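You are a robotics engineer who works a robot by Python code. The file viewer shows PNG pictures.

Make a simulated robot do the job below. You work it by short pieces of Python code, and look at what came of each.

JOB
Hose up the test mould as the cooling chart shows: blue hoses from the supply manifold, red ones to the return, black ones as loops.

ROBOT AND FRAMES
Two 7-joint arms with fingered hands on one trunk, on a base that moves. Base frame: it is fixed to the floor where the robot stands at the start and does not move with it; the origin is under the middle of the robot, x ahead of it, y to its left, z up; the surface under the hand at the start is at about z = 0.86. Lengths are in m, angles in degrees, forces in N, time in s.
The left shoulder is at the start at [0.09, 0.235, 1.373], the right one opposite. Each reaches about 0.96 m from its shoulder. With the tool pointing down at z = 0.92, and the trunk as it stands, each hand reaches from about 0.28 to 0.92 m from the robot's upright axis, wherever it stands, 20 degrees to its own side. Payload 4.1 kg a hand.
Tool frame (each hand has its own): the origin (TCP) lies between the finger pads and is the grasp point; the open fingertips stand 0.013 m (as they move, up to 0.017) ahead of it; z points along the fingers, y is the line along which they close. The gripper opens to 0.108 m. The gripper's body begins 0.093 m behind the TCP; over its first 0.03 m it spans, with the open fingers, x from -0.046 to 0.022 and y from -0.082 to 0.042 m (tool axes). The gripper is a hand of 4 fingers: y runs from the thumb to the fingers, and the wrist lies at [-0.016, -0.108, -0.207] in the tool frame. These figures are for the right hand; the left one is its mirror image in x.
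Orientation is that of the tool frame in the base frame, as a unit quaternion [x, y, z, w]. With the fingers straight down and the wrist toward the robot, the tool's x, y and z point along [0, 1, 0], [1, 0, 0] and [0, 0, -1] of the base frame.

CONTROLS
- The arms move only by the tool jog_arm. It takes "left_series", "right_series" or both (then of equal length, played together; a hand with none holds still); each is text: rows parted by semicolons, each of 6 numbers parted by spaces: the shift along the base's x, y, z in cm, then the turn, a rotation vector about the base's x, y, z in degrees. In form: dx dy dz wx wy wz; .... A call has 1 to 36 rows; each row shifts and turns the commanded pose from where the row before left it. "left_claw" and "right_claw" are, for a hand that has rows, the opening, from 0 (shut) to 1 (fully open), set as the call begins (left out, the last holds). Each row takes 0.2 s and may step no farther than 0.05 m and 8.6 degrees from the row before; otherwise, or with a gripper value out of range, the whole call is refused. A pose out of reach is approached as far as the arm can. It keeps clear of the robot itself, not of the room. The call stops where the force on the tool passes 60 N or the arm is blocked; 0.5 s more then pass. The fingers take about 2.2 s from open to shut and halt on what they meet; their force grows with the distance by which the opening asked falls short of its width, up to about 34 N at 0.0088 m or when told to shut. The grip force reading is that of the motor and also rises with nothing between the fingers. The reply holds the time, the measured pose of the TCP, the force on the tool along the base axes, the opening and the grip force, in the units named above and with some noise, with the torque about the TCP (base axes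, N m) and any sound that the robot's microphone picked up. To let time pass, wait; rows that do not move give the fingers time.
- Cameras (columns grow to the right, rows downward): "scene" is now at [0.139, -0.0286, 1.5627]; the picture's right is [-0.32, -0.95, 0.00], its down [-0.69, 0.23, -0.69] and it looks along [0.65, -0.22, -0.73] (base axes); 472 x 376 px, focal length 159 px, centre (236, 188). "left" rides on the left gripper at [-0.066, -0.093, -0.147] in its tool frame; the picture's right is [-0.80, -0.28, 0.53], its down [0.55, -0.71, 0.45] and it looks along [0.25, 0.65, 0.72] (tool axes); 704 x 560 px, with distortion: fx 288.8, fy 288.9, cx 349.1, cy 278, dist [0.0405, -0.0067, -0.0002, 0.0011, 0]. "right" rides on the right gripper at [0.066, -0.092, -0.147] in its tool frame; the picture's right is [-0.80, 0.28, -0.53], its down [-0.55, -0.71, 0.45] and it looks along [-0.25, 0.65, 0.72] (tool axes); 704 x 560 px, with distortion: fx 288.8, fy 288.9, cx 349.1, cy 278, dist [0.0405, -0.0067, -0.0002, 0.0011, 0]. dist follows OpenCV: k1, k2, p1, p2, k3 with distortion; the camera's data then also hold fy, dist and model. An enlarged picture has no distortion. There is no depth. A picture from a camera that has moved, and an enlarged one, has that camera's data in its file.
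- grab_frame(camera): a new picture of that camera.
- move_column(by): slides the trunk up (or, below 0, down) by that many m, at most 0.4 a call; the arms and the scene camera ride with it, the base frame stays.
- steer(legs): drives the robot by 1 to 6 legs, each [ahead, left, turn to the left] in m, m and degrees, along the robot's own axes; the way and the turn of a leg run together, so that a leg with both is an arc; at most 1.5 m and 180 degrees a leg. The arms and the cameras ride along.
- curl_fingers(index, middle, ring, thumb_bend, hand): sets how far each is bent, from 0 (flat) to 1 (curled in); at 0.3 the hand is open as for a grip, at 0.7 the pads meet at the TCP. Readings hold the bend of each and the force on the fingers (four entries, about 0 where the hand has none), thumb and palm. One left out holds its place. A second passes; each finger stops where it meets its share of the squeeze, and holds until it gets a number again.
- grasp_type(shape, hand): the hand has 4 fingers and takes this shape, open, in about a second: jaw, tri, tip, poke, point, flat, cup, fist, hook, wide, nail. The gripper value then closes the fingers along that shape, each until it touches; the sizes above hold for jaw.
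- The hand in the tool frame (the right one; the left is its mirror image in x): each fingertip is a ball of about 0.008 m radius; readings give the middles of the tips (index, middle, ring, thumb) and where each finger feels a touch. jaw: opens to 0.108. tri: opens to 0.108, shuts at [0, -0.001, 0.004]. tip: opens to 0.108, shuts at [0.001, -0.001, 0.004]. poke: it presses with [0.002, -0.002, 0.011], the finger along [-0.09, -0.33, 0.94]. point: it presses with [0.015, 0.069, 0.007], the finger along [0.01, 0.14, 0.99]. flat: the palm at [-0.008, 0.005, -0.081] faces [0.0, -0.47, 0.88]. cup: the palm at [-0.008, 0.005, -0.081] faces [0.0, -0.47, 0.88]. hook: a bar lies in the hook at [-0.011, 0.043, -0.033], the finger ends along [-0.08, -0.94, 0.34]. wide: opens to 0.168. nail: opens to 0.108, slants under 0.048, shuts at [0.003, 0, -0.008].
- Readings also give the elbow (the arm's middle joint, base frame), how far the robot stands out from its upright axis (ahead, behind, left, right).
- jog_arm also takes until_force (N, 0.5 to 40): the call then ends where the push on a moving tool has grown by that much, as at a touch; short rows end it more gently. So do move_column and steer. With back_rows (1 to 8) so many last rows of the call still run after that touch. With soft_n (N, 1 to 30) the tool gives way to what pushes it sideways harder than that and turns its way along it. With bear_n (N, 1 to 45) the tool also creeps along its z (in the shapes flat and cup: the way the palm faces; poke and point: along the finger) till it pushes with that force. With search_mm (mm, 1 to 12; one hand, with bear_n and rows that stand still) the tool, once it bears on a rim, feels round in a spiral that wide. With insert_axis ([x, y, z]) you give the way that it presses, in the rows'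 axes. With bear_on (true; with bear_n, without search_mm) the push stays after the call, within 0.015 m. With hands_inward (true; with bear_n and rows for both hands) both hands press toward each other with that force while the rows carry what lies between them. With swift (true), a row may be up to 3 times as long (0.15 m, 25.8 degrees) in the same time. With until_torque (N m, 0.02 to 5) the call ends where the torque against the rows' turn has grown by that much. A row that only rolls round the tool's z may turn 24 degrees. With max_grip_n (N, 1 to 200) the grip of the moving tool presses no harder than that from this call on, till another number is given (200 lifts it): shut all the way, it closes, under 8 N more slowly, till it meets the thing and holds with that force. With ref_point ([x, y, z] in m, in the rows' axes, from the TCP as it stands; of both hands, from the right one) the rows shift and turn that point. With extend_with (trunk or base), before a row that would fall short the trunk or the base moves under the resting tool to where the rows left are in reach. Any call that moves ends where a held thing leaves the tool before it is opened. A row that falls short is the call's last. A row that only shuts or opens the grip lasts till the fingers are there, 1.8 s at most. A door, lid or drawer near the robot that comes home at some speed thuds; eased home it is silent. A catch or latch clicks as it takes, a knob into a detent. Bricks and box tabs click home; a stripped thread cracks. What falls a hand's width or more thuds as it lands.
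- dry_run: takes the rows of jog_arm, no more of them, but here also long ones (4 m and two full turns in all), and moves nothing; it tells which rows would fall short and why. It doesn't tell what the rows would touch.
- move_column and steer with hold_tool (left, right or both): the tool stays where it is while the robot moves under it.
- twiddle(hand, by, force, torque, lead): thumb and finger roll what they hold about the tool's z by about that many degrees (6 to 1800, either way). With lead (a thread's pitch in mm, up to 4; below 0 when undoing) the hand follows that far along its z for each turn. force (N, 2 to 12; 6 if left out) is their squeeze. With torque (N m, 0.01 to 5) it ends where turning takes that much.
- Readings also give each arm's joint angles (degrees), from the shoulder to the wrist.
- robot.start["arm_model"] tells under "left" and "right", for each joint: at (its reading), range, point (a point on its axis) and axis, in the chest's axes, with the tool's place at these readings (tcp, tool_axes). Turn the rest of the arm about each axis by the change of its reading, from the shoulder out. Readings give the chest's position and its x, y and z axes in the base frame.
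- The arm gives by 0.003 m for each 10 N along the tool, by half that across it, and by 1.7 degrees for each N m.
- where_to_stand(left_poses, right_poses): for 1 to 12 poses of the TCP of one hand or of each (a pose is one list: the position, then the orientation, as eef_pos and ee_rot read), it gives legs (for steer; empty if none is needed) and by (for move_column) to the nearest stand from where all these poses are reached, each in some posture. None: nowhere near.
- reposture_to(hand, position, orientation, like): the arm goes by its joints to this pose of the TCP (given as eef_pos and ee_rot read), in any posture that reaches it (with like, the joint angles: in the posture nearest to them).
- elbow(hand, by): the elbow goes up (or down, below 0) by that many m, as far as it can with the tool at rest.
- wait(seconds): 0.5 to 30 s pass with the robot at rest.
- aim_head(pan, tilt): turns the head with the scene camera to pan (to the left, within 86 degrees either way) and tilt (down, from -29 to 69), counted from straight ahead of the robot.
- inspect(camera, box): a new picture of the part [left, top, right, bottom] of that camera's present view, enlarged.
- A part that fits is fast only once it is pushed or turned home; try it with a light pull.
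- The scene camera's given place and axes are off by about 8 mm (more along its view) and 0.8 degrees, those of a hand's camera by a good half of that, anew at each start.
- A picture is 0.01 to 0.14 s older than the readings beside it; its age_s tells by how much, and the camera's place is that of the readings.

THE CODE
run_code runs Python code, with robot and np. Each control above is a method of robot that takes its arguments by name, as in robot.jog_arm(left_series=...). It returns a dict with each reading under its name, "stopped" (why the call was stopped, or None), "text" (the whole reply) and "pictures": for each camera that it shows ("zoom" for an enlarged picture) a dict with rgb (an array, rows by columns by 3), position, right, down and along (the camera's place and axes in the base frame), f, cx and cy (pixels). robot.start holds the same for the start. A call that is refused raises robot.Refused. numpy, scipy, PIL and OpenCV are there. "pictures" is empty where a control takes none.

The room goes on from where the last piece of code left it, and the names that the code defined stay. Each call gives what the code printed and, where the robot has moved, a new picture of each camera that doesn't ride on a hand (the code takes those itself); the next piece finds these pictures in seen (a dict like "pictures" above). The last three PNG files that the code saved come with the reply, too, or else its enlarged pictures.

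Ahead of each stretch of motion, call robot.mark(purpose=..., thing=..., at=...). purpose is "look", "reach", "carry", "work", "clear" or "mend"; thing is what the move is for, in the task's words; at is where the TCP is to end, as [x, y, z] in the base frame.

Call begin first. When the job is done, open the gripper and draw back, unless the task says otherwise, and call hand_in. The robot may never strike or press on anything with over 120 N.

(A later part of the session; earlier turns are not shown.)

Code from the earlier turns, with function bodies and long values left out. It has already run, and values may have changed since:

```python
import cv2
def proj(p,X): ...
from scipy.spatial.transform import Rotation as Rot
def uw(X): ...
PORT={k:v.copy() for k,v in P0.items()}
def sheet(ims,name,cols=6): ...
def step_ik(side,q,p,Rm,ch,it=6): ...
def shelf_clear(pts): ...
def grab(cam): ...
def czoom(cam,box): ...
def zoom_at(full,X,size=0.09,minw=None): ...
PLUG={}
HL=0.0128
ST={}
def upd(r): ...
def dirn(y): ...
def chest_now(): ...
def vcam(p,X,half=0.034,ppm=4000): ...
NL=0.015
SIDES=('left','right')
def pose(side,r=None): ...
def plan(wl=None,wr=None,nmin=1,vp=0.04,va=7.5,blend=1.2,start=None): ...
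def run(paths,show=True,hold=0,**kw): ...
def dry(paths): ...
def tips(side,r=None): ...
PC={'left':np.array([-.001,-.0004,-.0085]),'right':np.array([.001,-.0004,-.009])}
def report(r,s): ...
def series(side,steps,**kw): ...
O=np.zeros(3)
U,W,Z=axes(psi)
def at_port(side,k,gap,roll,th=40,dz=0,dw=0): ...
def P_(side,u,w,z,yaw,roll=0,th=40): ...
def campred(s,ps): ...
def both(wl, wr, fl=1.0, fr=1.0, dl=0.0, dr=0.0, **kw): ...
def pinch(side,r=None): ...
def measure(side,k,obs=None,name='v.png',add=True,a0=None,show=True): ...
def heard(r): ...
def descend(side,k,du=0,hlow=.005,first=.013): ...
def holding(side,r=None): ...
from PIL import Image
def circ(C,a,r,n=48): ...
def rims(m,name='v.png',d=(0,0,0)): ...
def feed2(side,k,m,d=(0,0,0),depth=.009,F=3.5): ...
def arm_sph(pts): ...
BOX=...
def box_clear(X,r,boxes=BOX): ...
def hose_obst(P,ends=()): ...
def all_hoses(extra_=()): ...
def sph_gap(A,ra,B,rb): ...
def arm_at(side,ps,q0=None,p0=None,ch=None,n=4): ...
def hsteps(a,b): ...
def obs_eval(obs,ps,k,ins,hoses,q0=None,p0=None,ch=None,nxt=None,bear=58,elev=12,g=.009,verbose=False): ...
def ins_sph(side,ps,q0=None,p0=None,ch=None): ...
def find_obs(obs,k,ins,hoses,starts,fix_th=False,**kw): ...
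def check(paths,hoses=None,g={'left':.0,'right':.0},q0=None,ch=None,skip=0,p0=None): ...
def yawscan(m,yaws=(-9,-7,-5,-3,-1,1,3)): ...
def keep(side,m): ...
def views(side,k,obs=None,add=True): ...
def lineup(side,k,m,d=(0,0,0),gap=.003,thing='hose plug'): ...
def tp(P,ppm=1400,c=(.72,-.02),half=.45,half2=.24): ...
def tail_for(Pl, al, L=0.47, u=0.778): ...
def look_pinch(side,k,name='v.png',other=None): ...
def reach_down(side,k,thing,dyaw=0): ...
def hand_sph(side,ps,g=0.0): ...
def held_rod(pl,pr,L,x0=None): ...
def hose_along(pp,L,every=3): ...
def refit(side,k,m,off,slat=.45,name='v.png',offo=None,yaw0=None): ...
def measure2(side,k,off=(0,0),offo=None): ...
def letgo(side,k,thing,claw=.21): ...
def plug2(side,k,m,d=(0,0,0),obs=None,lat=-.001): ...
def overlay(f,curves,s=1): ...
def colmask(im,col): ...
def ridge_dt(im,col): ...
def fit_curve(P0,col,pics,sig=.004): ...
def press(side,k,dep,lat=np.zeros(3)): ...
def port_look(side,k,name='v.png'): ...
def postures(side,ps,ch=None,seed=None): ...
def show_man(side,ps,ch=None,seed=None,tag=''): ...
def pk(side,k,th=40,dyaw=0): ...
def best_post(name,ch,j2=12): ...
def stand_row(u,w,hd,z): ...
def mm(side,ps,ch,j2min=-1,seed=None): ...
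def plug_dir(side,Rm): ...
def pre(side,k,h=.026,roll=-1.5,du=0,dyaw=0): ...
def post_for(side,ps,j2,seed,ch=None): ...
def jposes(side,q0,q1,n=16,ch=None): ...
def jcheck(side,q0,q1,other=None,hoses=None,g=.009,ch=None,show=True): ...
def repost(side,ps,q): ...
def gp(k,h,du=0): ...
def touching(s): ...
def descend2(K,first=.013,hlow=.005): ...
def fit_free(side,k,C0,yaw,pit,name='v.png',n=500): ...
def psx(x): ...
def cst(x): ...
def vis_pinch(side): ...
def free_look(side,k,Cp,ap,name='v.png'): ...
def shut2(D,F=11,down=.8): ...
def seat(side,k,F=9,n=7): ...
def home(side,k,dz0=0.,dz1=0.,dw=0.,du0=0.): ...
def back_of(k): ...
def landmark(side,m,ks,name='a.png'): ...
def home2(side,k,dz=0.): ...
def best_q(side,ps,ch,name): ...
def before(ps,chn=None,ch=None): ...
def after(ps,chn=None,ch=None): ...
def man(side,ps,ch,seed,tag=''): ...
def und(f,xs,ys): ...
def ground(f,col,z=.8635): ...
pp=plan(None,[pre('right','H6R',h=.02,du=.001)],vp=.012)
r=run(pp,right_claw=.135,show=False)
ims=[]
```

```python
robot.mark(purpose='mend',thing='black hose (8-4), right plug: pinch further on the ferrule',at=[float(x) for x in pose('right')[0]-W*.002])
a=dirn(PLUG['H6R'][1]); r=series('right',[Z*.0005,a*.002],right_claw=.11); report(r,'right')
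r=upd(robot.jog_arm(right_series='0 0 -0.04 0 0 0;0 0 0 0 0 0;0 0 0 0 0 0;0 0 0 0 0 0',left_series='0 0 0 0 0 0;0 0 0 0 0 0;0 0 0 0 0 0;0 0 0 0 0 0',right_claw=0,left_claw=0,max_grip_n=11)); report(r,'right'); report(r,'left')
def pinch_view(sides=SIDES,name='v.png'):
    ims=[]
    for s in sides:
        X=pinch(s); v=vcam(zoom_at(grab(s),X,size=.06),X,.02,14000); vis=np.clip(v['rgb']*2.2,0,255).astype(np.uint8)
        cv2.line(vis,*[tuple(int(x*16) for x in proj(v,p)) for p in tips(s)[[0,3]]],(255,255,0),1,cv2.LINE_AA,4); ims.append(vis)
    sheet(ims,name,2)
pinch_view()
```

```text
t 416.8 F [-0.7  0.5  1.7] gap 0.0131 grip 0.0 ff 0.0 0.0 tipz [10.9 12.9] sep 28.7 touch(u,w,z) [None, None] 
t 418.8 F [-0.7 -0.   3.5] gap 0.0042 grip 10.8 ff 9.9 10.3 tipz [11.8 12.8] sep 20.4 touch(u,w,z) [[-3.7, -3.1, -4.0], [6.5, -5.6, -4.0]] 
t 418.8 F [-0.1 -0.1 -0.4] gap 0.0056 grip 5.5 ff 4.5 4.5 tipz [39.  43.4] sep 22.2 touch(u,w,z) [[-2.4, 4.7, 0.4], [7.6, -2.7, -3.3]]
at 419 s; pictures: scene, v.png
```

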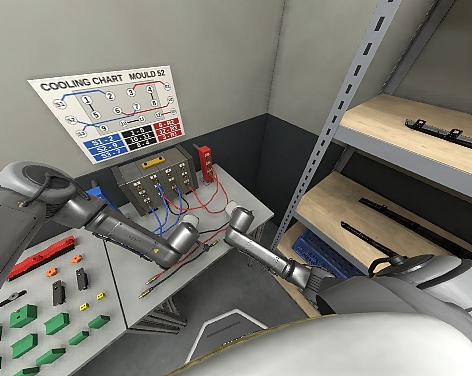

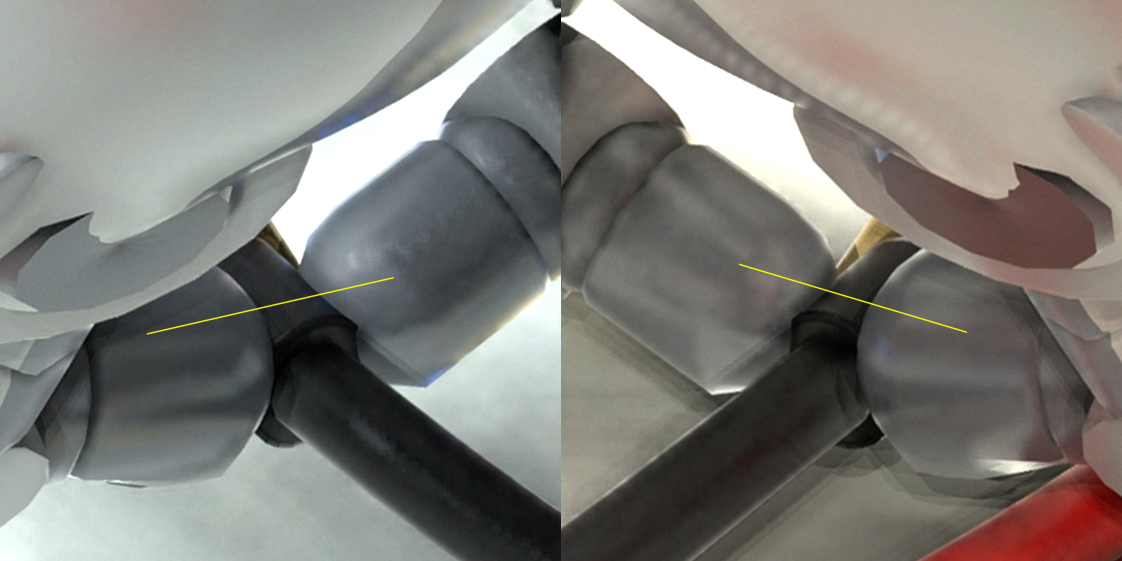

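```python
Ls=.26
for roll in (0,-4,4):
    g=at_port('left','8',.008,roll,th=24,dz=.003); q,e,pts=arm_at('left',g,n=10); X,r_=hand_sph('left',at_port('left','8',-.014,roll,th=24)); 
    print(roll,np.round(q),e,'hose %.3f box %.3f'%(sph_gap(X,r_,*all_hoses()),box_clear(X[:19],r_[:19],BOX[:3])))
g=at_port('left','8',.008,0,th=24,dz=.003); ins=ins_sph('left',g)
q0=post_for('right',P_('right',.85,-.25,1.05,-5,-10,35),16,[30,17,0,90,45,-80,-80]); p0=P_('right',.85,-.25,1.05,-5,-10,35); print(np.round(q0))
hs=all_hoses([hose_obst(held_rod(g,p0,Ls)[:12])])
nxt=at_port('right','4',.008,0,th=30,dz=.003)
ob=find_obs('right','8',ins,hs,[(.85,-.25,1.05,-5,-10,35),(.84,-.26,1.03,5,-20,40),(.85,-.24,1.07,-15,0,30)],elev=14,bear=53,q0=q0,p0=p0,nxt=nxt)
```

```text
0 [  92.   27. -127.   76.    8.   -8.   78.] 9.791695117349277e-06 hose 0.022 box 0.011
-4 [  87.   30. -122.   76.   -1.   -9.   83.] 1.0627091033968758e-05 hose 0.019 box 0.011
4 [  95.   24. -132.   77.   18.   -8.   74.] 1.2779520722743973e-05 hose 0.023 box 0.011
[ 45.  16.  -7.  75.  69. -78. -91.]
[  0.842  -0.273   1.068   6.722 -17.086  43.093]
cost 3.0 px 26 bear 52 elev 18 D 0.32 | box 0.022 hose 0.058 other 0.035 shelf 0.024 los 0.021 0.013 | err 0.000 marg 31 steps 4.8 q [  47   19   -1   66   83  -84 -109]
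[  0.841  -0.276   1.061   4.107 -19.03   41.632]
cost 2.9 px 22 bear 51 elev 16 D 0.32 | box 0.022 hose 0.050 other 0.035 shelf 0.023 los 0.021 0.013 | err 0.000 marg 32 steps 4.8 q [  46   18    0   65   83  -83 -107]
[ 0.844 -0.28   1.068  5.498 -9.354 51.307]
cost 3.4 px 32 bear 50 elev 16 D 0.32 | box 0.022 hose 0.060 other 0.035 shelf 0.025 los 0.021 0.013 | err 0.000 marg 37 steps 5.5 q [  42   19   -2   75   78  -78 -112]
at 419 s; pictures: none, as the robot has not moved
```

```python
ob=P_('right',.841,-.275,1.063,5,-18,42)
wl=[P_('left',.675,-.035,.97,35,0,24),P_('left',.72,-.08,1.04,15,0,24),P_('left',.81,-.15,1.025,2,0,24),g]
wr=[P_('right',.64,-.262,.95,-68,0,30),P_('right',.70,-.262,1.05,-30,-5,34),P_('right',.78,-.272,1.075,-5,-12,40),ob]
pp=both(wl,wr,vp=.024,va=6); Q=check(pp); hose_along(pp,Ls)
ch=chest_now(); q=np.array(ST['right_joint angles'],float)
for i,ps in enumerate(pp['right']):
    q,e,pts=step_ik('right',q,*ps,ch)
    if i%3==0: print(i,np.round(q).astype(int),np.round(pts[3],2),'%.3f'%shelf_clear(pts))
```

```text
19 rows {'l box': (0.008, 19), 'l tab': (0.045, 0), 'l -err': (-0.0, 19), 'l marg': (18.76, 0), 'l hose': (0.029, 19), 'r box': (0.022, 19), 'r tab': (0.016, 0), 'r -err': (-0.0, 19), 'r marg': (23.776, 8), 'r hose': (0.018, 0), 'shelf': (-0.085, 12), 'arms': (0.027, 16)}
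{'left': [91, 28, -126, 77, 13, -10, 73], 'right': [52, 35, -32, 65, 113, -63, -111]}
0 span 0.250 mid [ 0.629 -0.142  0.883] minz 0.874 box 0.236 hoses 0.061 hands 0.030 0.032
3 span 0.233 mid [ 0.608 -0.138  0.932] minz 0.928 box 0.243 hoses 0.081 hands 0.031 0.032
6 span 0.211 mid [ 0.607 -0.144  0.98 ] minz 0.978 box 0.230 hoses 0.081 hands 0.032 0.032
9 span 0.184 mid [ 0.622 -0.154  1.02 ] minz 1.019 box 0.203 hoses 0.083 hands 0.032 0.032
12 span 0.158 mid [ 0.652 -0.171  1.032] minz 1.029 box 0.162 hoses 0.069 hands 0.032 0.032
15 span 0.138 mid [ 0.696 -0.197  1.031] minz 1.021 box 0.118 hoses 0.059 hands 0.032 0.032
18 span 0.136 mid [ 0.746 -0.214  1.016] minz 1.000 box 0.075 hoses 0.052 hands 0.031 0.031
19 span 0.137 mid [ 0.753 -0.216  1.013] minz 0.997 box 0.070 hoses 0.052 hands 0.031 0.031
0 [  8  17 -36 102 -19 -67  13] [ 0.19 -0.25  1.  ] 0.105
3 [ 11  24 -37 113  -5 -70   1] [ 0.19 -0.3   1.02] 0.058
6 [ 16  32 -37 119  12 -67 -10] [ 0.21 -0.35  1.05] 0.002
9 [ 23  41 -36 120  32 -58 -23] [ 0.23 -0.41  1.1 ] -0.053
12 [ 32  48 -38 114  58 -47 -43] [ 0.26 -0.45  1.16] -0.085
15 [ 42  48 -39  97  94 -45 -80] [ 0.31 -0.45  1.2 ] -0.085
18 [  50   37  -33   70  112  -61 -107] [ 0.38 -0.41  1.2 ] -0.051
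at 419 s; pictures: none, as the robot has not moved
```

```python
Lm=P_('left',.755,-.095,1.045,22,0,24); Rm_=P_('right',.655,-.255,1.0,-72,0,30)
wl=[P_('left',.685,-.04,.99,38,0,24),Lm]; wr=[P_('right',.635,-.262,.92,-84,-1,30),Rm_]
pp=both(wl,wr,vp=.024,va=6); Q=check(pp); hose_along(pp,Ls)
qO=post_for('right',ob,16,[46,18,0,65,83,-83,-107])
J=jcheck('right',Q['right'],qO,other=ins_sph('left',Lm,Q['left'],Lm),g=0)
hose_along({'left':[Lm]*len(J),'right':[j[0] for j in J]},Ls,2)
pp2=plan([P_('left',.82,-.145,1.03,4,0,24),g],None,vp=.022,va=6,start={'left':Lm}); check(pp2,q0={'left':Q['left'],'right':qO},p0={'right':ob}); hose_along({'left':pp2['left'],'right':[ob]*len(pp2['left'])},Ls)
```

```text
11 rows {'l box': (0.111, 11), 'l tab': (0.045, 0), 'l -err': (-0.0, 11), 'l marg': (18.76, 0), 'l hose': (0.028, 1), 'r box': (0.21, 11), 'r tab': (0.016, 0), 'r -err': (-0.0, 11), 'r marg': (25.099, 11), 'r hose': (0.018, 0), 'shelf': (0.056, 11), 'arms': (0.071, 11)}
{'left': [99, 34, -125, 111, 21, -47, 86], 'right': [17, 22, -35, 119, -1, -82, -2]}
0 span 0.250 mid [ 0.629 -0.142  0.883] minz 0.874 box 0.236 hoses 0.061 hands 0.030 0.032
3 span 0.237 mid [ 0.615 -0.137  0.922] minz 0.907 box 0.236 hoses 0.069 hands 0.032 0.031
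6 span 0.219 mid [ 0.612 -0.135  0.964] minz 0.946 box 0.221 hoses 0.077 hands 0.031 0.030
9 span 0.197 mid [ 0.628 -0.134  1.003] minz 0.985 box 0.182 hoses 0.076 hands 0.030 0.031
11 span 0.191 mid [ 0.636 -0.133  1.017] minz 0.999 box 0.168 hoses 0.083 hands 0.030 0.031
q [ 17  22 -35 119  -1 -82  -2] -> [  47   16    4   66   79  -86 -108] box 0.022 hose 0.011 other 0.070 shelf 0.033 [16 11  1 14]
   pinch path [[0.655, -0.255, 1.0], [0.678, -0.28, 0.986], [0.7, -0.3, 0.976], [0.722, -0.313, 0.972], [0.744, -0.318, 0.974], [0.767, -0.315, 0.982], [0.791, -0.306, 0.999], [0.816, -0.292, 1.025], [0.841, -0.275, 1.063]]
0 span 0.191 mid [ 0.636 -0.133  1.017] minz 0.999 box 0.168 hoses 0.083 hands 0.030 0.031
2 span 0.206 mid [ 0.651 -0.159  1.01 ] minz 0.987 box 0.168 hoses 0.079 hands 0.031 0.032
4 span 0.220 mid [ 0.669 -0.18   1.008] minz 0.981 box 0.168 hoses 0.072 hands 0.031 0.032
6 span 0.230 mid [ 0.688 -0.195  1.008] minz 0.979 box 0.167 hoses 0.066 hands 0.028 0.029
8 span 0.232 mid [ 0.703 -0.203  1.01 ] minz 0.983 box 0.167 hoses 0.062 hands 0.027 0.026
10 span 0.228 mid [ 0.711 -0.206  1.014] minz 0.991 box 0.155 hoses 0.050 hands 0.026 0.026
12 span 0.218 mid [ 0.716 -0.208  1.021] minz 1.004 box 0.132 hoses 0.037 hands 0.026 0.028
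14 span 0.206 mid [ 0.722 -0.209  1.03 ] minz 1.025 box 0.108 hoses 0.038 hands 0.026 0.029
16 span 0.200 mid [ 0.735 -0.209  1.044] minz 1.043 box 0.083 hoses 0.065 hands 0.025 0.029
16 span 0.200 mid [ 0.735 -0.209  1.044] minz 1.043 box 0.083 hoses 0.065 hands 0.025 0.029
9 rows {'l box': (0.008, 9), 'l tab': (0.142, 9), 'l -err': (-0.0, 9), 'l marg': (22.149, 5), 'l hose': (0.029, 9), 'arms': (0.033, 7)}
{'left': [90, 28, -125, 78, 16, -11, 69]}
0 span 0.200 mid [ 0.735 -0.209  1.044] minz 1.043 box 0.083 hoses 0.065 hands 0.025 0.029
3 span 0.164 mid [ 0.732 -0.221  1.037] minz 1.034 box 0.083 hoses 0.065 hands 0.029 0.031
6 span 0.135 mid [ 0.74  -0.221  1.027] minz 1.019 box 0.083 hoses 0.064 hands 0.031 0.032
9 span 0.137 mid [ 0.753 -0.216  1.013] minz 0.997 box 0.070 hoses 0.052 hands 0.031 0.031
9 span 0.137 mid [ 0.753 -0.216  1.013] minz 0.997 box 0.070 hoses 0.052 hands 0.031 0.031
at 419 s; pictures: none, as the robot has not moved
```

```python
Lm=P_('left',.765,-.115,1.06,24,0,24); Rm_=P_('right',.675,-.245,1.07,-68,0,32)
wl=[P_('left',.69,-.042,.99,38,0,24),Lm]; wr=[P_('right',.635,-.262,.93,-84,-1,30),Rm_]
pp=both(wl,wr,vp=.024,va=6); Q=check(pp); hose_along(pp,Ls)
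J=jcheck('right',Q['right'],qO,other=ins_sph('left',Lm,Q['left'],Lm),g=0)
hose_along({'left':[Lm]*len(J),'right':[j[0] for j in J]},Ls,4); dry(pp)
```

```text
12 rows {'l box': (0.101, 12), 'l tab': (0.045, 0), 'l -err': (-0.0, 12), 'l marg': (18.76, 0), 'l hose': (0.027, 1), 'r box': (0.192, 12), 'r tab': (0.016, 0), 'r -err': (-0.0, 12), 'r marg': (21.252, 12), 'r hose': (0.018, 0), 'shelf': (0.048, 12), 'arms': (0.037, 12)}
{'left': [100, 32, -123, 109, 27, -47, 85], 'right': [25, 21, -33, 123, 4, -91, -6]}
0 span 0.250 mid [ 0.629 -0.142  0.883] minz 0.874 box 0.236 hoses 0.061 hands 0.030 0.032
3 span 0.233 mid [ 0.612 -0.135  0.928] minz 0.920 box 0.233 hoses 0.076 hands 0.032 0.031
6 span 0.206 mid [ 0.608 -0.134  0.978] minz 0.972 box 0.218 hoses 0.074 hands 0.030 0.029
9 span 0.173 mid [ 0.621 -0.132  1.022] minz 1.022 box 0.183 hoses 0.077 hands 0.028 0.029
12 span 0.156 mid [ 0.639 -0.131  1.05 ] minz 1.049 box 0.158 hoses 0.093 hands 0.028 0.029
12 span 0.156 mid [ 0.639 -0.131  1.05 ] minz 1.049 box 0.158 hoses 0.093 hands 0.028 0.029
q [ 25  21 -33 123   4 -91  -6] -> [  47   16    4   66   79  -86 -108] box 0.022 hose 0.023 other 0.033 shelf 0.034 [16 12  1 15]
   pinch path [[0.675, -0.245, 1.07], [0.699, -0.267, 1.052], [0.72, -0.284, 1.037], [0.74, -0.297, 1.026], [0.759, -0.303, 1.02], [0.779, -0.303, 1.019], [0.799, -0.297, 1.025], [0.82, -0.287, 1.039], [0.841, -0.275, 1.063]]
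0 span 0.156 mid [ 0.639 -0.131  1.05 ] minz 1.049 box 0.158 hoses 0.093 hands 0.028 0.029
4 span 0.174 mid [ 0.657 -0.177  1.042] minz 1.037 box 0.158 hoses 0.094 hands 0.030 0.031
8 span 0.190 mid [ 0.683 -0.205  1.039] minz 1.025 box 0.158 hoses 0.066 hands 0.031 0.032
12 span 0.187 mid [ 0.704 -0.218  1.04 ] minz 1.028 box 0.125 hoses 0.047 hands 0.030 0.031
16 span 0.176 mid [ 0.727 -0.224  1.047] minz 1.047 box 0.083 hoses 0.065 hands 0.029 0.031
16 span 0.176 mid [ 0.727 -0.224  1.047] minz 1.047 box 0.083 hoses 0.065 hands 0.029 0.031
['every row is in reach']
at 419 s; pictures: scene
```

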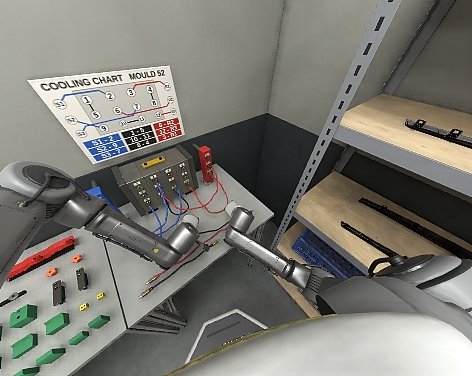

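```python
robot.mark(purpose='carry',thing='black hose (8-4) to port 8',at=[float(x) for x in g[0]])
r=series('left',[O,O],left_claw=0,max_grip_n=12); report(r,'left'); print([l for l in r['text'].split('\n') if 'squeez' in l or 'grip' in l])
pinch_view()
```

```text
t 419.3 F [ 0.1  0.3 -0.3] gap 0.0056 grip 5.6 ff 4.5 4.5 tipz [39.  43.4] sep 22.2 touch(u,w,z) [[-2.7, 4.0, -0.0], [7.0, -3.0, -3.5]] 
['left_gripper_width: 0.0056', 'right_gripper_width: 0.0042']
at 419 s; pictures: scene, v.png
```

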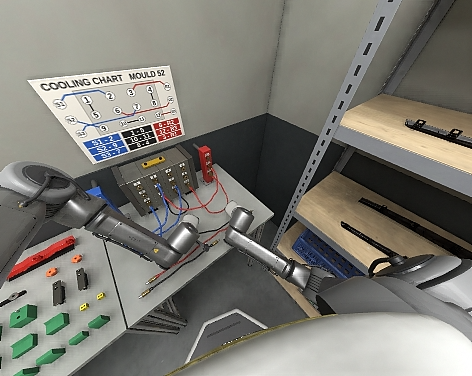

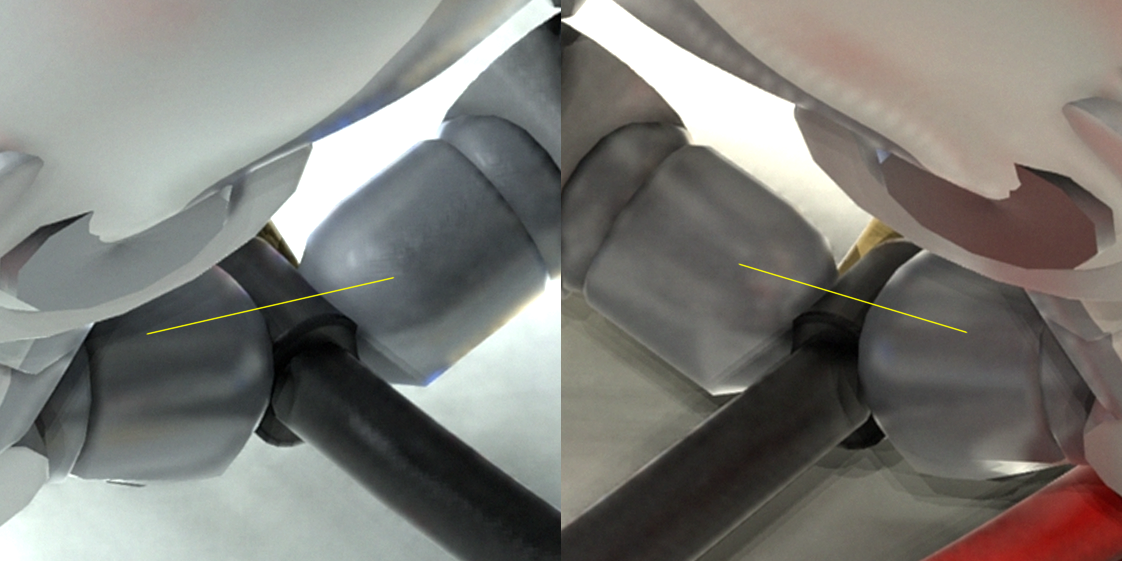

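```python
r=run(pp,hold=0,show=False); print(r['stopped'],heard(r)); report(r,'left'); report(r,'right')
if holding('left') and holding('right') and not r['stopped']:
    J=jcheck('right',np.array(ST['right_joint angles']),qO,g=0,show=False)
pinch_view()
```

```text
None []
t 422.3 F [ 0.7 -0.4 -0.7] gap 0.0042 grip 5.4 ff 5.2 5.7 tipz [196.7 199.5] sep 21.5 touch(u,w,z) [[-1.1, 5.0, 0.7], [1.7, -5.4, -2.9]] 
t 422.3 F [-0.4  0.6 -0.8] gap 0.0041 grip 10.5 ff 10.1 10.0 tipz [205.1 206.6] sep 20.4 touch(u,w,z) [[-2.8, -5.3, -3.2], [6.9, -2.3, -4.2]] 
q [ 24  21 -33 124   4 -91  -6] -> [  47   16    4   66   79  -86 -108] box 0.020 hose 0.020 other 0.033 shelf 0.035 [16 12  1 15]
at 422 s; pictures: scene, v.png
```

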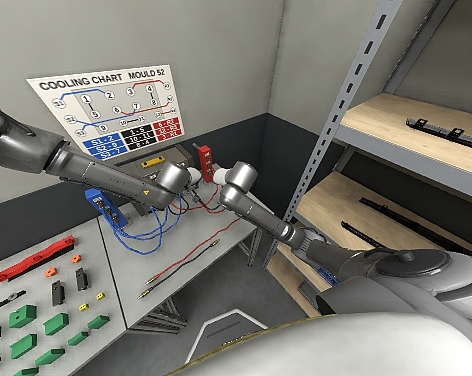

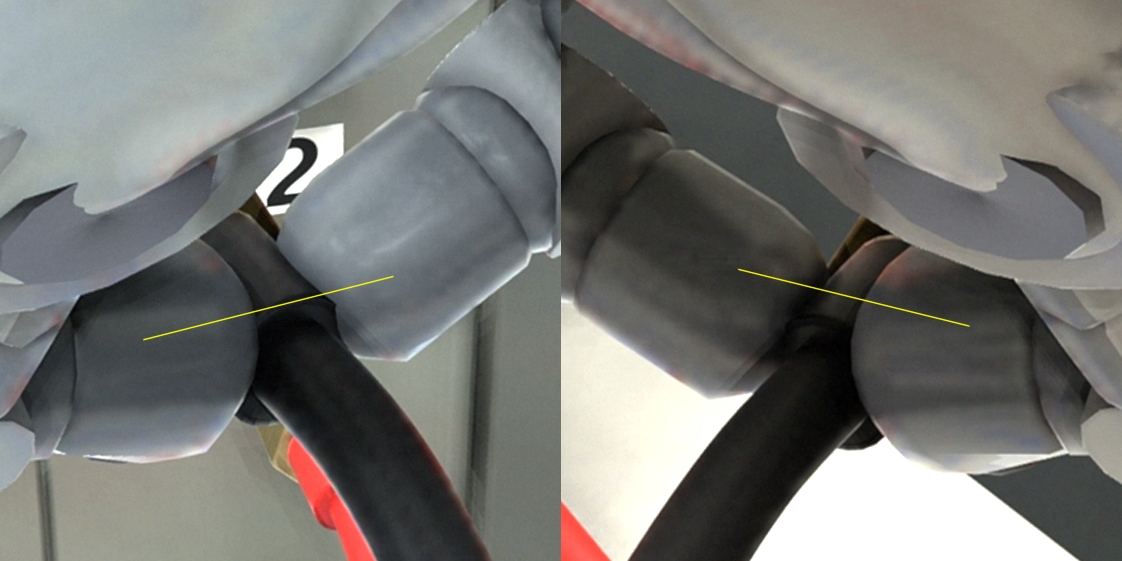

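```python
r=repost('right',ob,qO); report(r,'left'); report(r,'right')
if holding('left') and holding('right') and not r['stopped']:
    g=at_port('left','8',.010,0,th=24,dz=.003)
    pp2=plan([P_('left',.815,-.148,1.03,4,0,24),g],None,vp=.02,va=6); check(pp2)
    r=run(pp2,hold=2); report(r,'left'); report(r,'right')
    m=measure('left','8',show=False); rims(m)
```

```text
t 424.8 stopped None []
  right uwz [ 0.8465 -0.2732  1.0575] F [-0.5  1.4 -0.5] gap 0.0046 grip 11.0 q [  45   17    2   69   80  -86 -106] elb [ 0.413 -0.308  1.133]
t 424.8 F [ 0.2 -0.5 -0.6] gap 0.0043 grip 5.1 ff 5.4 5.8 tipz [196.6 199.4] sep 21.5 touch(u,w,z) [[-1.8, 4.8, 0.3], [3.2, -5.3, -3.2]] 
t 424.8 F [-0.5  1.4 -0.5] gap 0.0046 grip 11.0 ff 9.3 9.1 tipz [204.3 198.6] sep 20.6 touch(u,w,z) [[5.9, -3.7, -4.0], [6.4, 6.7, -1.2]] 
8 rows {'l box': (0.01, 8), 'l tab': (0.142, 8), 'l -err': (-0.0, 8), 'l marg': (23.602, 8), 'l hose': (0.029, 8), 'arms': (0.032, 6)}
{'left': [90, 29, -123, 80, 18, -12, 66]}
t 427.2 stopped None ["left joints allow a turn about the tool's z of: [70.0, -160.0]"]
  left uwz [ 0.8564 -0.1562  0.9901] F [0.2 0.  0. ] gap 0.0028 grip 5.5 q [  90   30 -123   81   18  -13   65] elb [0.709 0.22  1.385]
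t 427.2 F [ 0.2  0.1 -0.5] gap 0.0028 grip 5.5 ff 5.5 6.0 tipz [134.4 137.3] sep 21.5 touch(u,w,z) [[0.5, 4.5, -1.0], [0.8, -6.0, -3.1]] 
t 427.2 F [ 0.2 -0.2 -0.4] gap 0.0046 grip 10.9 ff 9.2 9.2 tipz [203.9 198.2] sep 20.6 touch(u,w,z) [[5.8, -3.5, -4.3], [5.8, 6.7, -0.9]] 
ports ['3', '4'] 1.4 ['R1'] 0.0 | in hand [ 0.9 -1.4 -2.3  3.3  4.1] score 16 | tip-port [-10.3  -4.3   2.1] yaw -3.5 pitch 4.0 | pinch vs reading [-0.9 -2.2 -1.5]
at 427 s; pictures: scene, v.png
```

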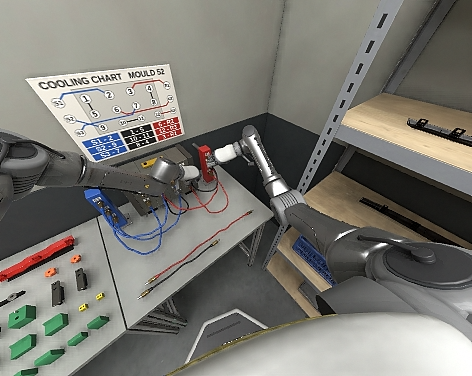

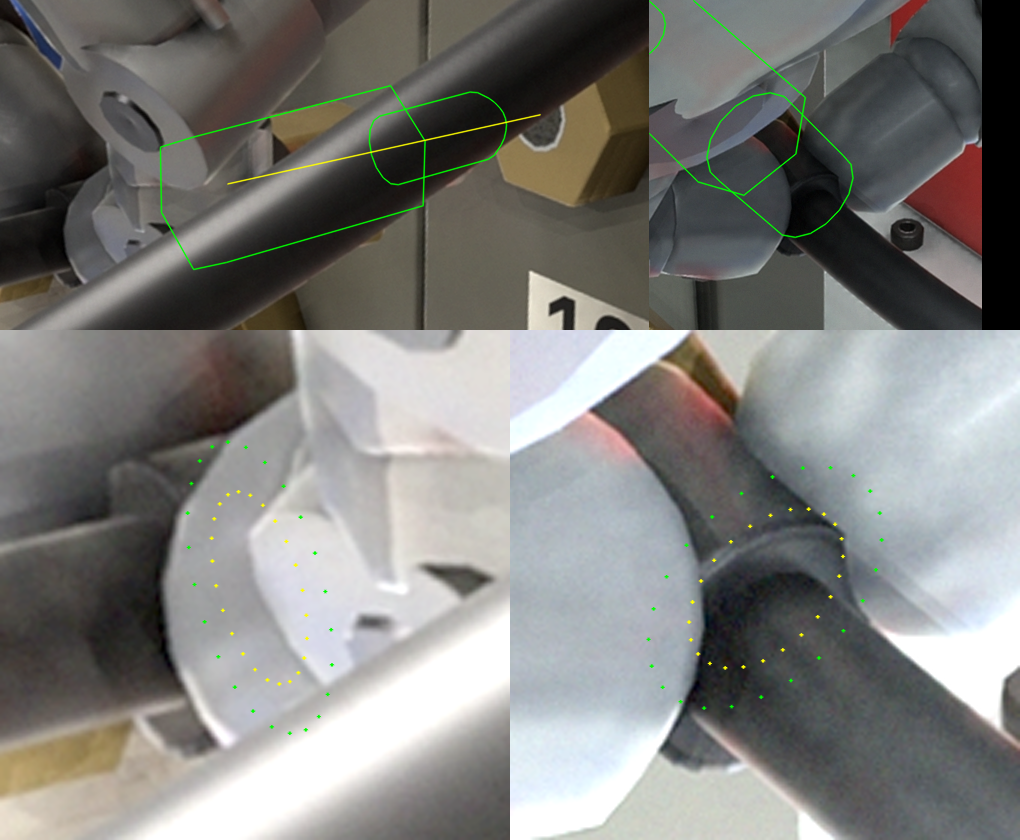

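```python
fr=grab('right'); fl=grab('left'); P=held_rod(pose('left'),pose('right'),Ls); print(np.round(P[::2],3))
zs=czoom('scene',[160,150,240,214])
P2=fit_curve(P,'black',[fr]); print(np.round(P2[::2],3))
o=np.zeros((560,1408,3),np.uint8); o[:,:704]=overlay(fr,[P]); o[:,704:]=overlay(fl,[P]); Image.fromarray(o).save('v.png'); print(uw(fr['position']))
```

```text
[[ 0.85  -0.156  0.997]
 [ 0.824 -0.157  0.997]
 [ 0.799 -0.163  0.997]
 [ 0.776 -0.175  0.999]
 [ 0.759 -0.194  1.004]
 [ 0.751 -0.217  1.013]
 [ 0.755 -0.239  1.025]
 [ 0.768 -0.258  1.037]
 [ 0.789 -0.27   1.048]
 [ 0.813 -0.275  1.056]
 [ 0.838 -0.276  1.062]]
[[ 0.85  -0.156  0.997]
 [ 0.825 -0.159  0.996]
 [ 0.8   -0.166  0.997]
 [ 0.777 -0.177  1.002]
 [ 0.759 -0.195  1.006]
 [ 0.749 -0.214  1.014]
 [ 0.757 -0.235  1.025]
 [ 0.772 -0.258  1.034]
 [ 0.782 -0.272  1.044]
 [ 0.806 -0.276  1.054]
 [ 0.838 -0.276  1.062]]
[ 0.7044 -0.396   1.0897]
at 427 s; pictures: v.png
```

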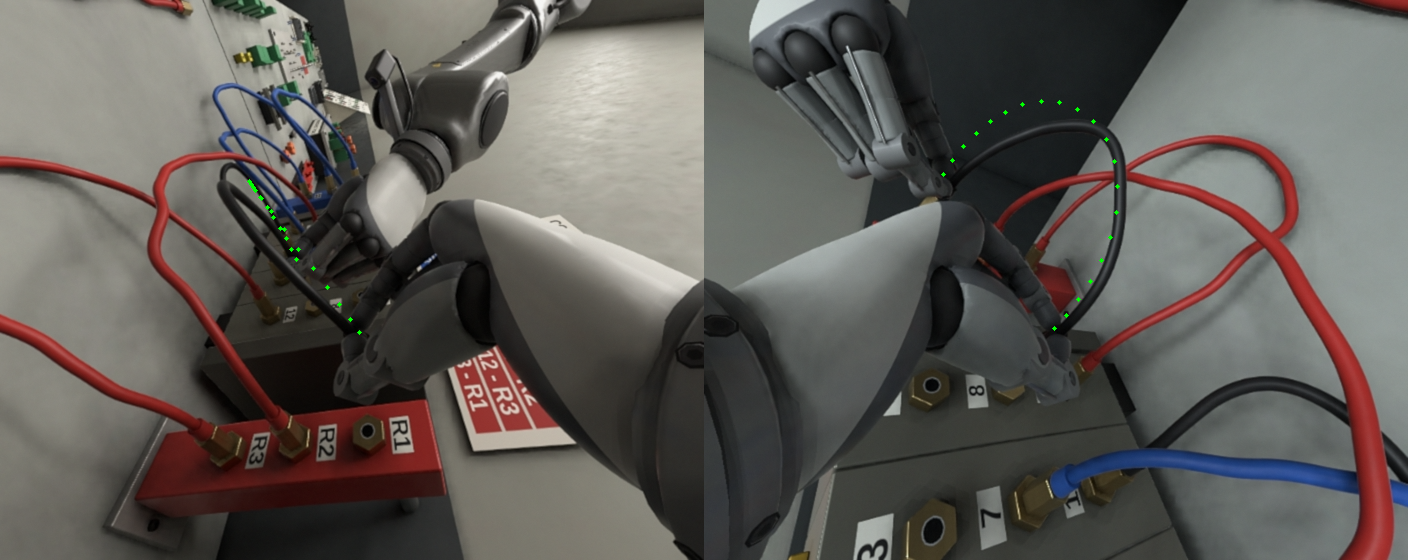

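```python
p,R_=pose('right'); c=fr['position']; ax=fr['down']
for sg in (1,-1):
    Rc=Rot.from_rotvec(ax*np.radians(7*sg)); ps=(c+Rc.apply(p-c),Rc.as_matrix()@R_); 
    if (ps[0]-p)[2]>0: ob2=ps
print(uw(ob2[0]+ob2[1]@PC['right'])); cp=campred('right',ob2); print(proj(cp,PORT['8']),proj(fr,PORT['8']))
pp=plan(None,[ob2],vp=.012,va=3); check(pp)
robot.mark(purpose='look',thing='black hose plug at port 8 (hose out of the line of sight)',at=[float(x) for x in ob2[0]])
r=run(pp,hold=2); report(r,'left'); report(r,'right')
m=measure('left','8',show=False); rims(m)
```

```text
[ 0.8439 -0.2778  1.0842]
[279.0052 301.813 ] [313.6831 303.5802]
5 rows {'r box': (0.02, 5), 'r tab': (0.197, 0), 'r -err': (-0.0, 5), 'r marg': (29.106, 0), 'r hose': (0.053, 0), 'shelf': (0.026, 4), 'arms': (0.035, 0)}
{'right': [45, 16, 6, 69, 84, -85, -108]}
t 429.5 stopped None ["right joints allow a turn about the tool's z of: [80.0, -360.0]"]
  right uwz [ 0.8517 -0.2752  1.0804] F [ 1.  -1.  -0.4] gap 0.0046 grip 10.7 q [  44   16    6   71   84  -84 -107] elb [ 0.411 -0.308  1.126]
t 429.5 F [ 0.1  0.  -0.4] gap 0.0028 grip 5.3 ff 5.4 6.1 tipz [134.4 137.3] sep 21.5 touch(u,w,z) [[0.7, 5.7, -0.6], [1.3, -4.8, -3.3]] 
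t 429.5 F [ 0.  -0.1 -0.3] gap 0.0046 grip 10.7 ff 9.2 9.1 tipz [227.2 219.7] sep 20.6 touch(u,w,z) [[5.8, -2.8, -4.2], [6.3, 6.6, 0.0]] 
ports ['3', '4'] 1.3 ['4', '8', 'R1'] 0.5 | in hand [-1.8 -1.4 -3.5  1.9  1.4] score 38 | tip-port [-13.1  -3.2  -1.4] yaw -2.1 pitch 1.3 | pinch vs reading [-0.9 -2.2 -1.4]
at 429 s; pictures: scene, v.png
```

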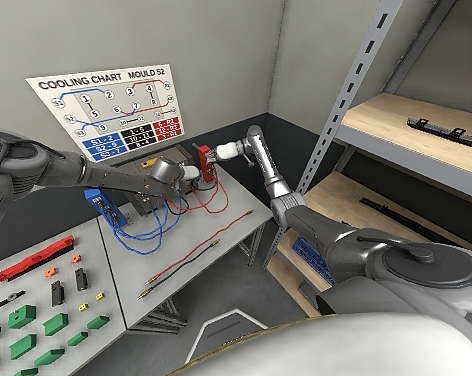

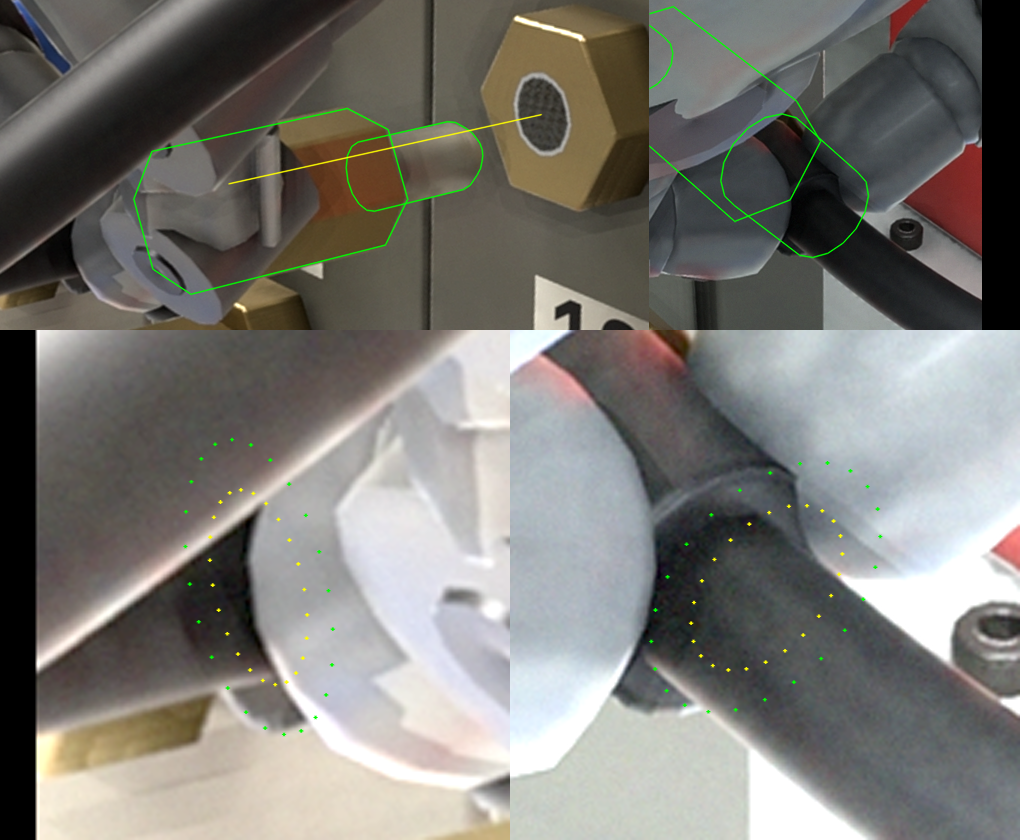

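```python
m2=refit('left','8',m,(-55,2),offo=-7); yawscan(m2,(-10,-8,-6,-4,-2,0,2))
```

```text
fit in hand [-0.9 -3.1 -3.8  3.   1.4] score 38 | tip-port [-12.2  -2.4  -1.8] yaw -3.2 pitch 1.3
[(-10, np.float64(35.4)), (-8, np.float64(35.5)), (-6, np.float64(36.0)), (-4, np.float64(37.6)), (-2, np.float64(38.6)), (0, np.float64(36.0)), (2, np.float64(33.7))]
at 429 s; pictures: v.png
```

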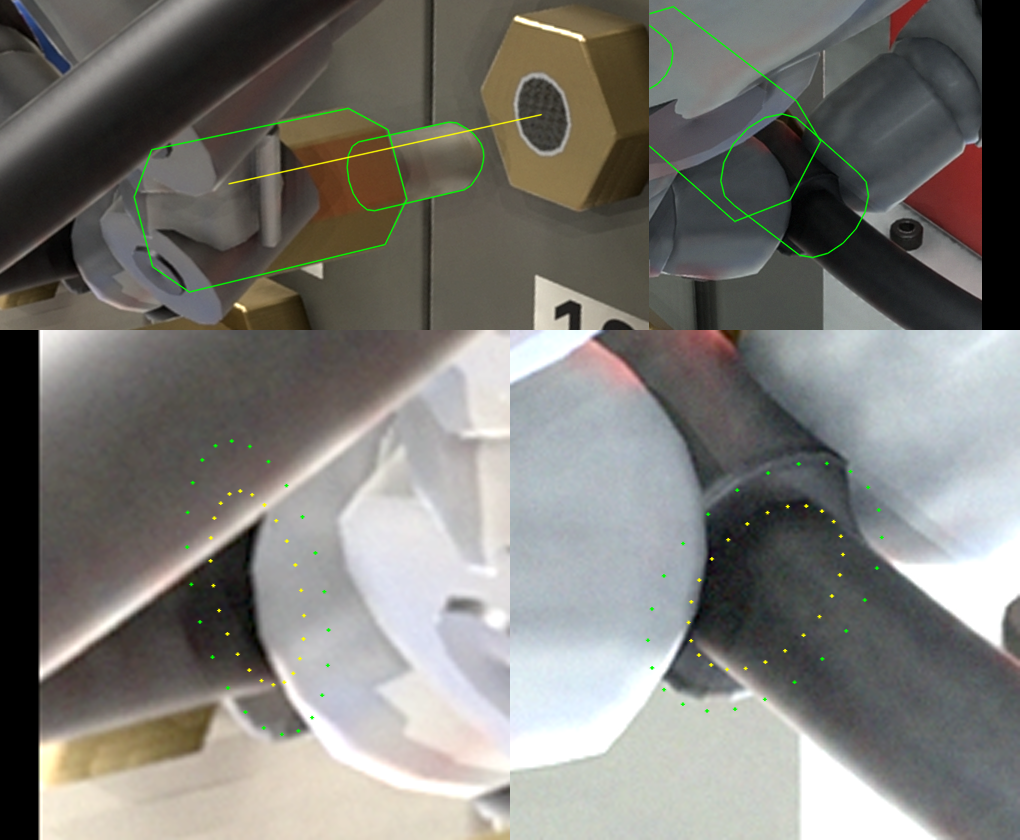

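```python
keep('left',m2); lineup('left','8',m2,thing='black hose plug'); m=measure2('left','8')
```

```text
t 430.5 F [ 0.6  0.2 -0.9] gap 0.0028 grip 5.4 ff 5.5 5.9 tipz [137.5 140.4] sep 21.5 touch(u,w,z) [[0.5, 5.4, -1.1], [0.1, -6.1, -3.5]] 
ports ['3', '4'] 1.1 ['4', '8', 'R1'] 0.5 | pinch vs reading [-3.1 -1.6 -1.5]
slide (np.float64(0.5), np.float64(0.0))
fit in hand [-0.4 -2.6 -4.5  2.9  2.3] score 35 | tip-port [-3.6 -0.1  0.3] yaw 0.3 pitch 0.9
at 431 s; pictures: scene, v.png
```

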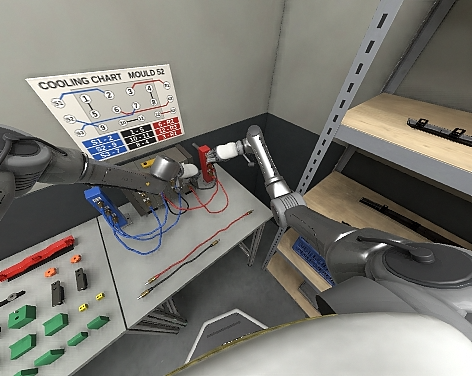

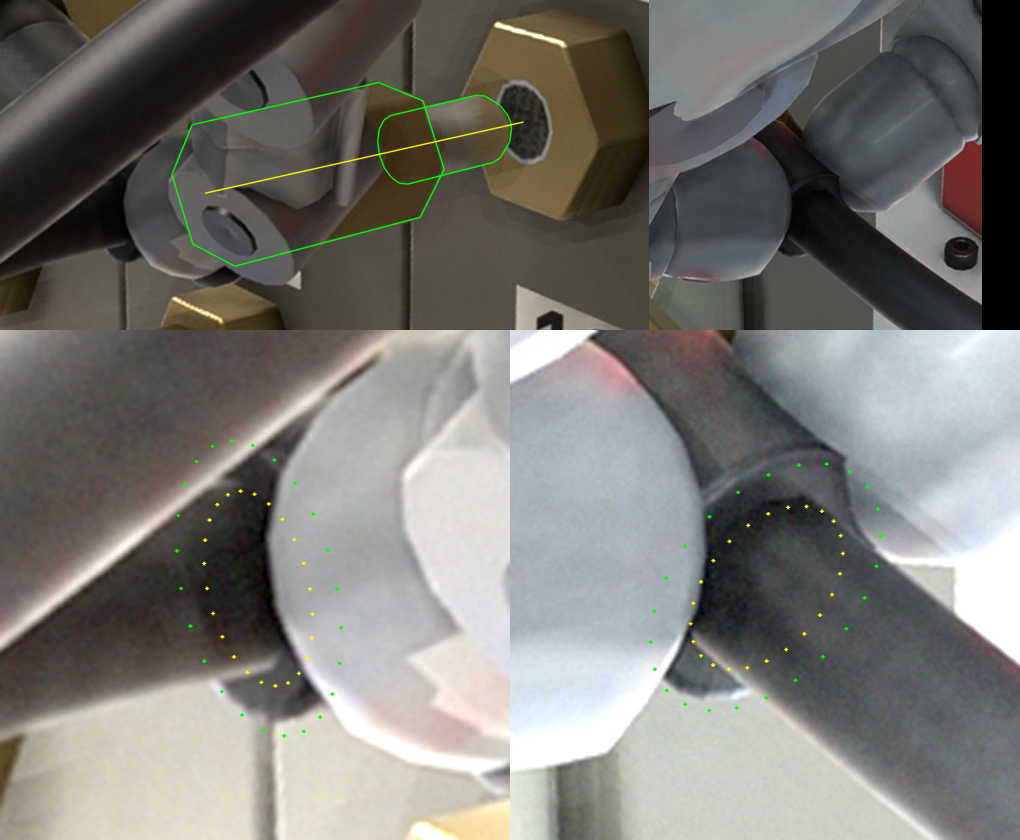

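```python
r,dep=feed2('left','8',m)
if dep>.005: seat('left','8')
port_look('left','8')
```

```text
t 432.6 F [-1.3  0.5 -0.7] gap 0.0017 grip 9.5 ff 8.4 9.3 tipz [137.9 140.2] sep 19.8 touch(u,w,z) [[0.2, 3.6, -1.3], [2.6, -5.5, -2.6]] stopped in row 7 (left hand): the force on the tool changed by as much as was asked; the commanded pose now lies on the row's line, as far along as the tool got
depth mm 5.0 []
at 433 s; pictures: scene, v.png
```

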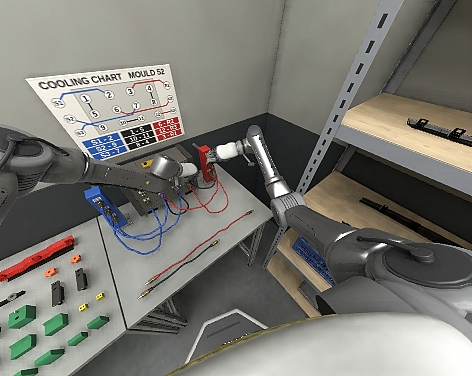

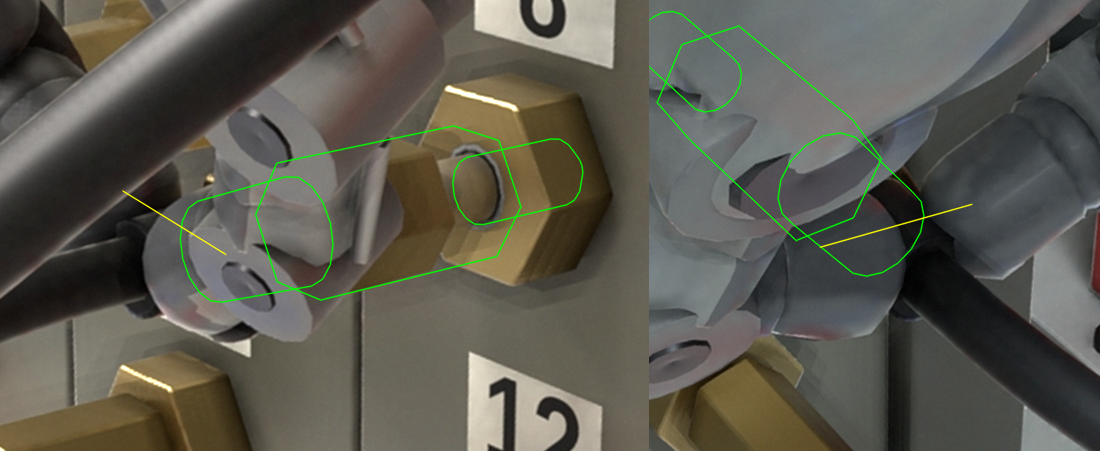

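```python
print(NL,HL); seat('left','8'); port_look('left','8')
```

```text
0.015 0.0128
t 434.8 F [-2.2 -1.1 -0.9] gap 0.0024 grip 12.1 ff 11.2 11.7 tipz [136.4 139. ] sep 21.0 touch(u,w,z) [[2.3, 4.0, -1.6], [3.7, -6.8, -4.1]] stopped in row 7 (left hand): the force on the tool changed by as much as was asked; the commanded pose now lies on the row's line, as far along as the tool got
[] pinch-port [-36.7  -1.8   3.7]
at 435 s; pictures: scene, v.png
```

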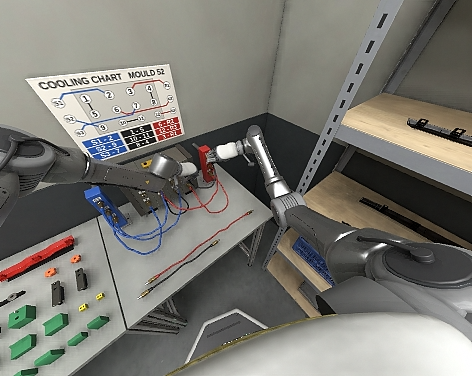

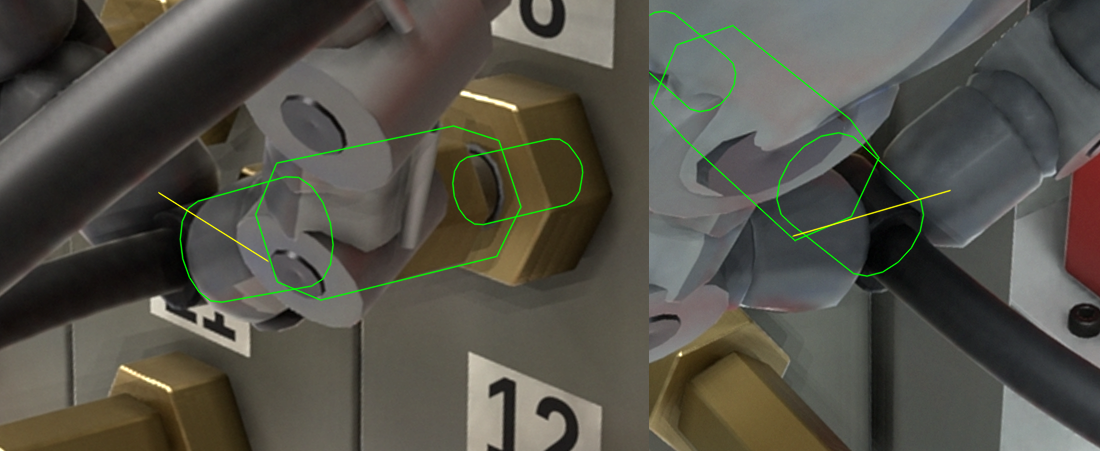

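```python
ok=home2('left','8',dz=.0005); print(ok); report(ST,'right')
```

```text
t 436.8 F [-12.8   1.3  -0.8] gap 0.0018 grip 22.1 ff 22.0 25.7 tipz [137.4 139.9] sep 21.0 touch(u,w,z) [[4.2, 3.8, -3.4], [5.0, -5.8, -5.7]] 
tot 11.0 ['heard: snap'] pinch-port [-32.   -1.7   4.7]
t 438.4 F [ 4.8 -2.2  0.1] gap 0.0016 grip 22.1 ff 20.2 18.4 tipz [136.6 139.2] sep 19.5 touch(u,w,z) [[4.1, 4.3, -3.1], [4.4, -4.8, -4.7]] 
[] moved back -1.2 pinch-port [-30.8  -0.7   3.9]
True
t 438.4 F [-0.  -0.1 -0.2] gap 0.0046 grip 11.6 ff 9.1 9.2 tipz [226.7 219.2] sep 20.6 touch(u,w,z) [[6.0, -3.1, -4.0], [6.7, 6.7, -0.5]]
at 438 s; pictures: scene, v.png
```

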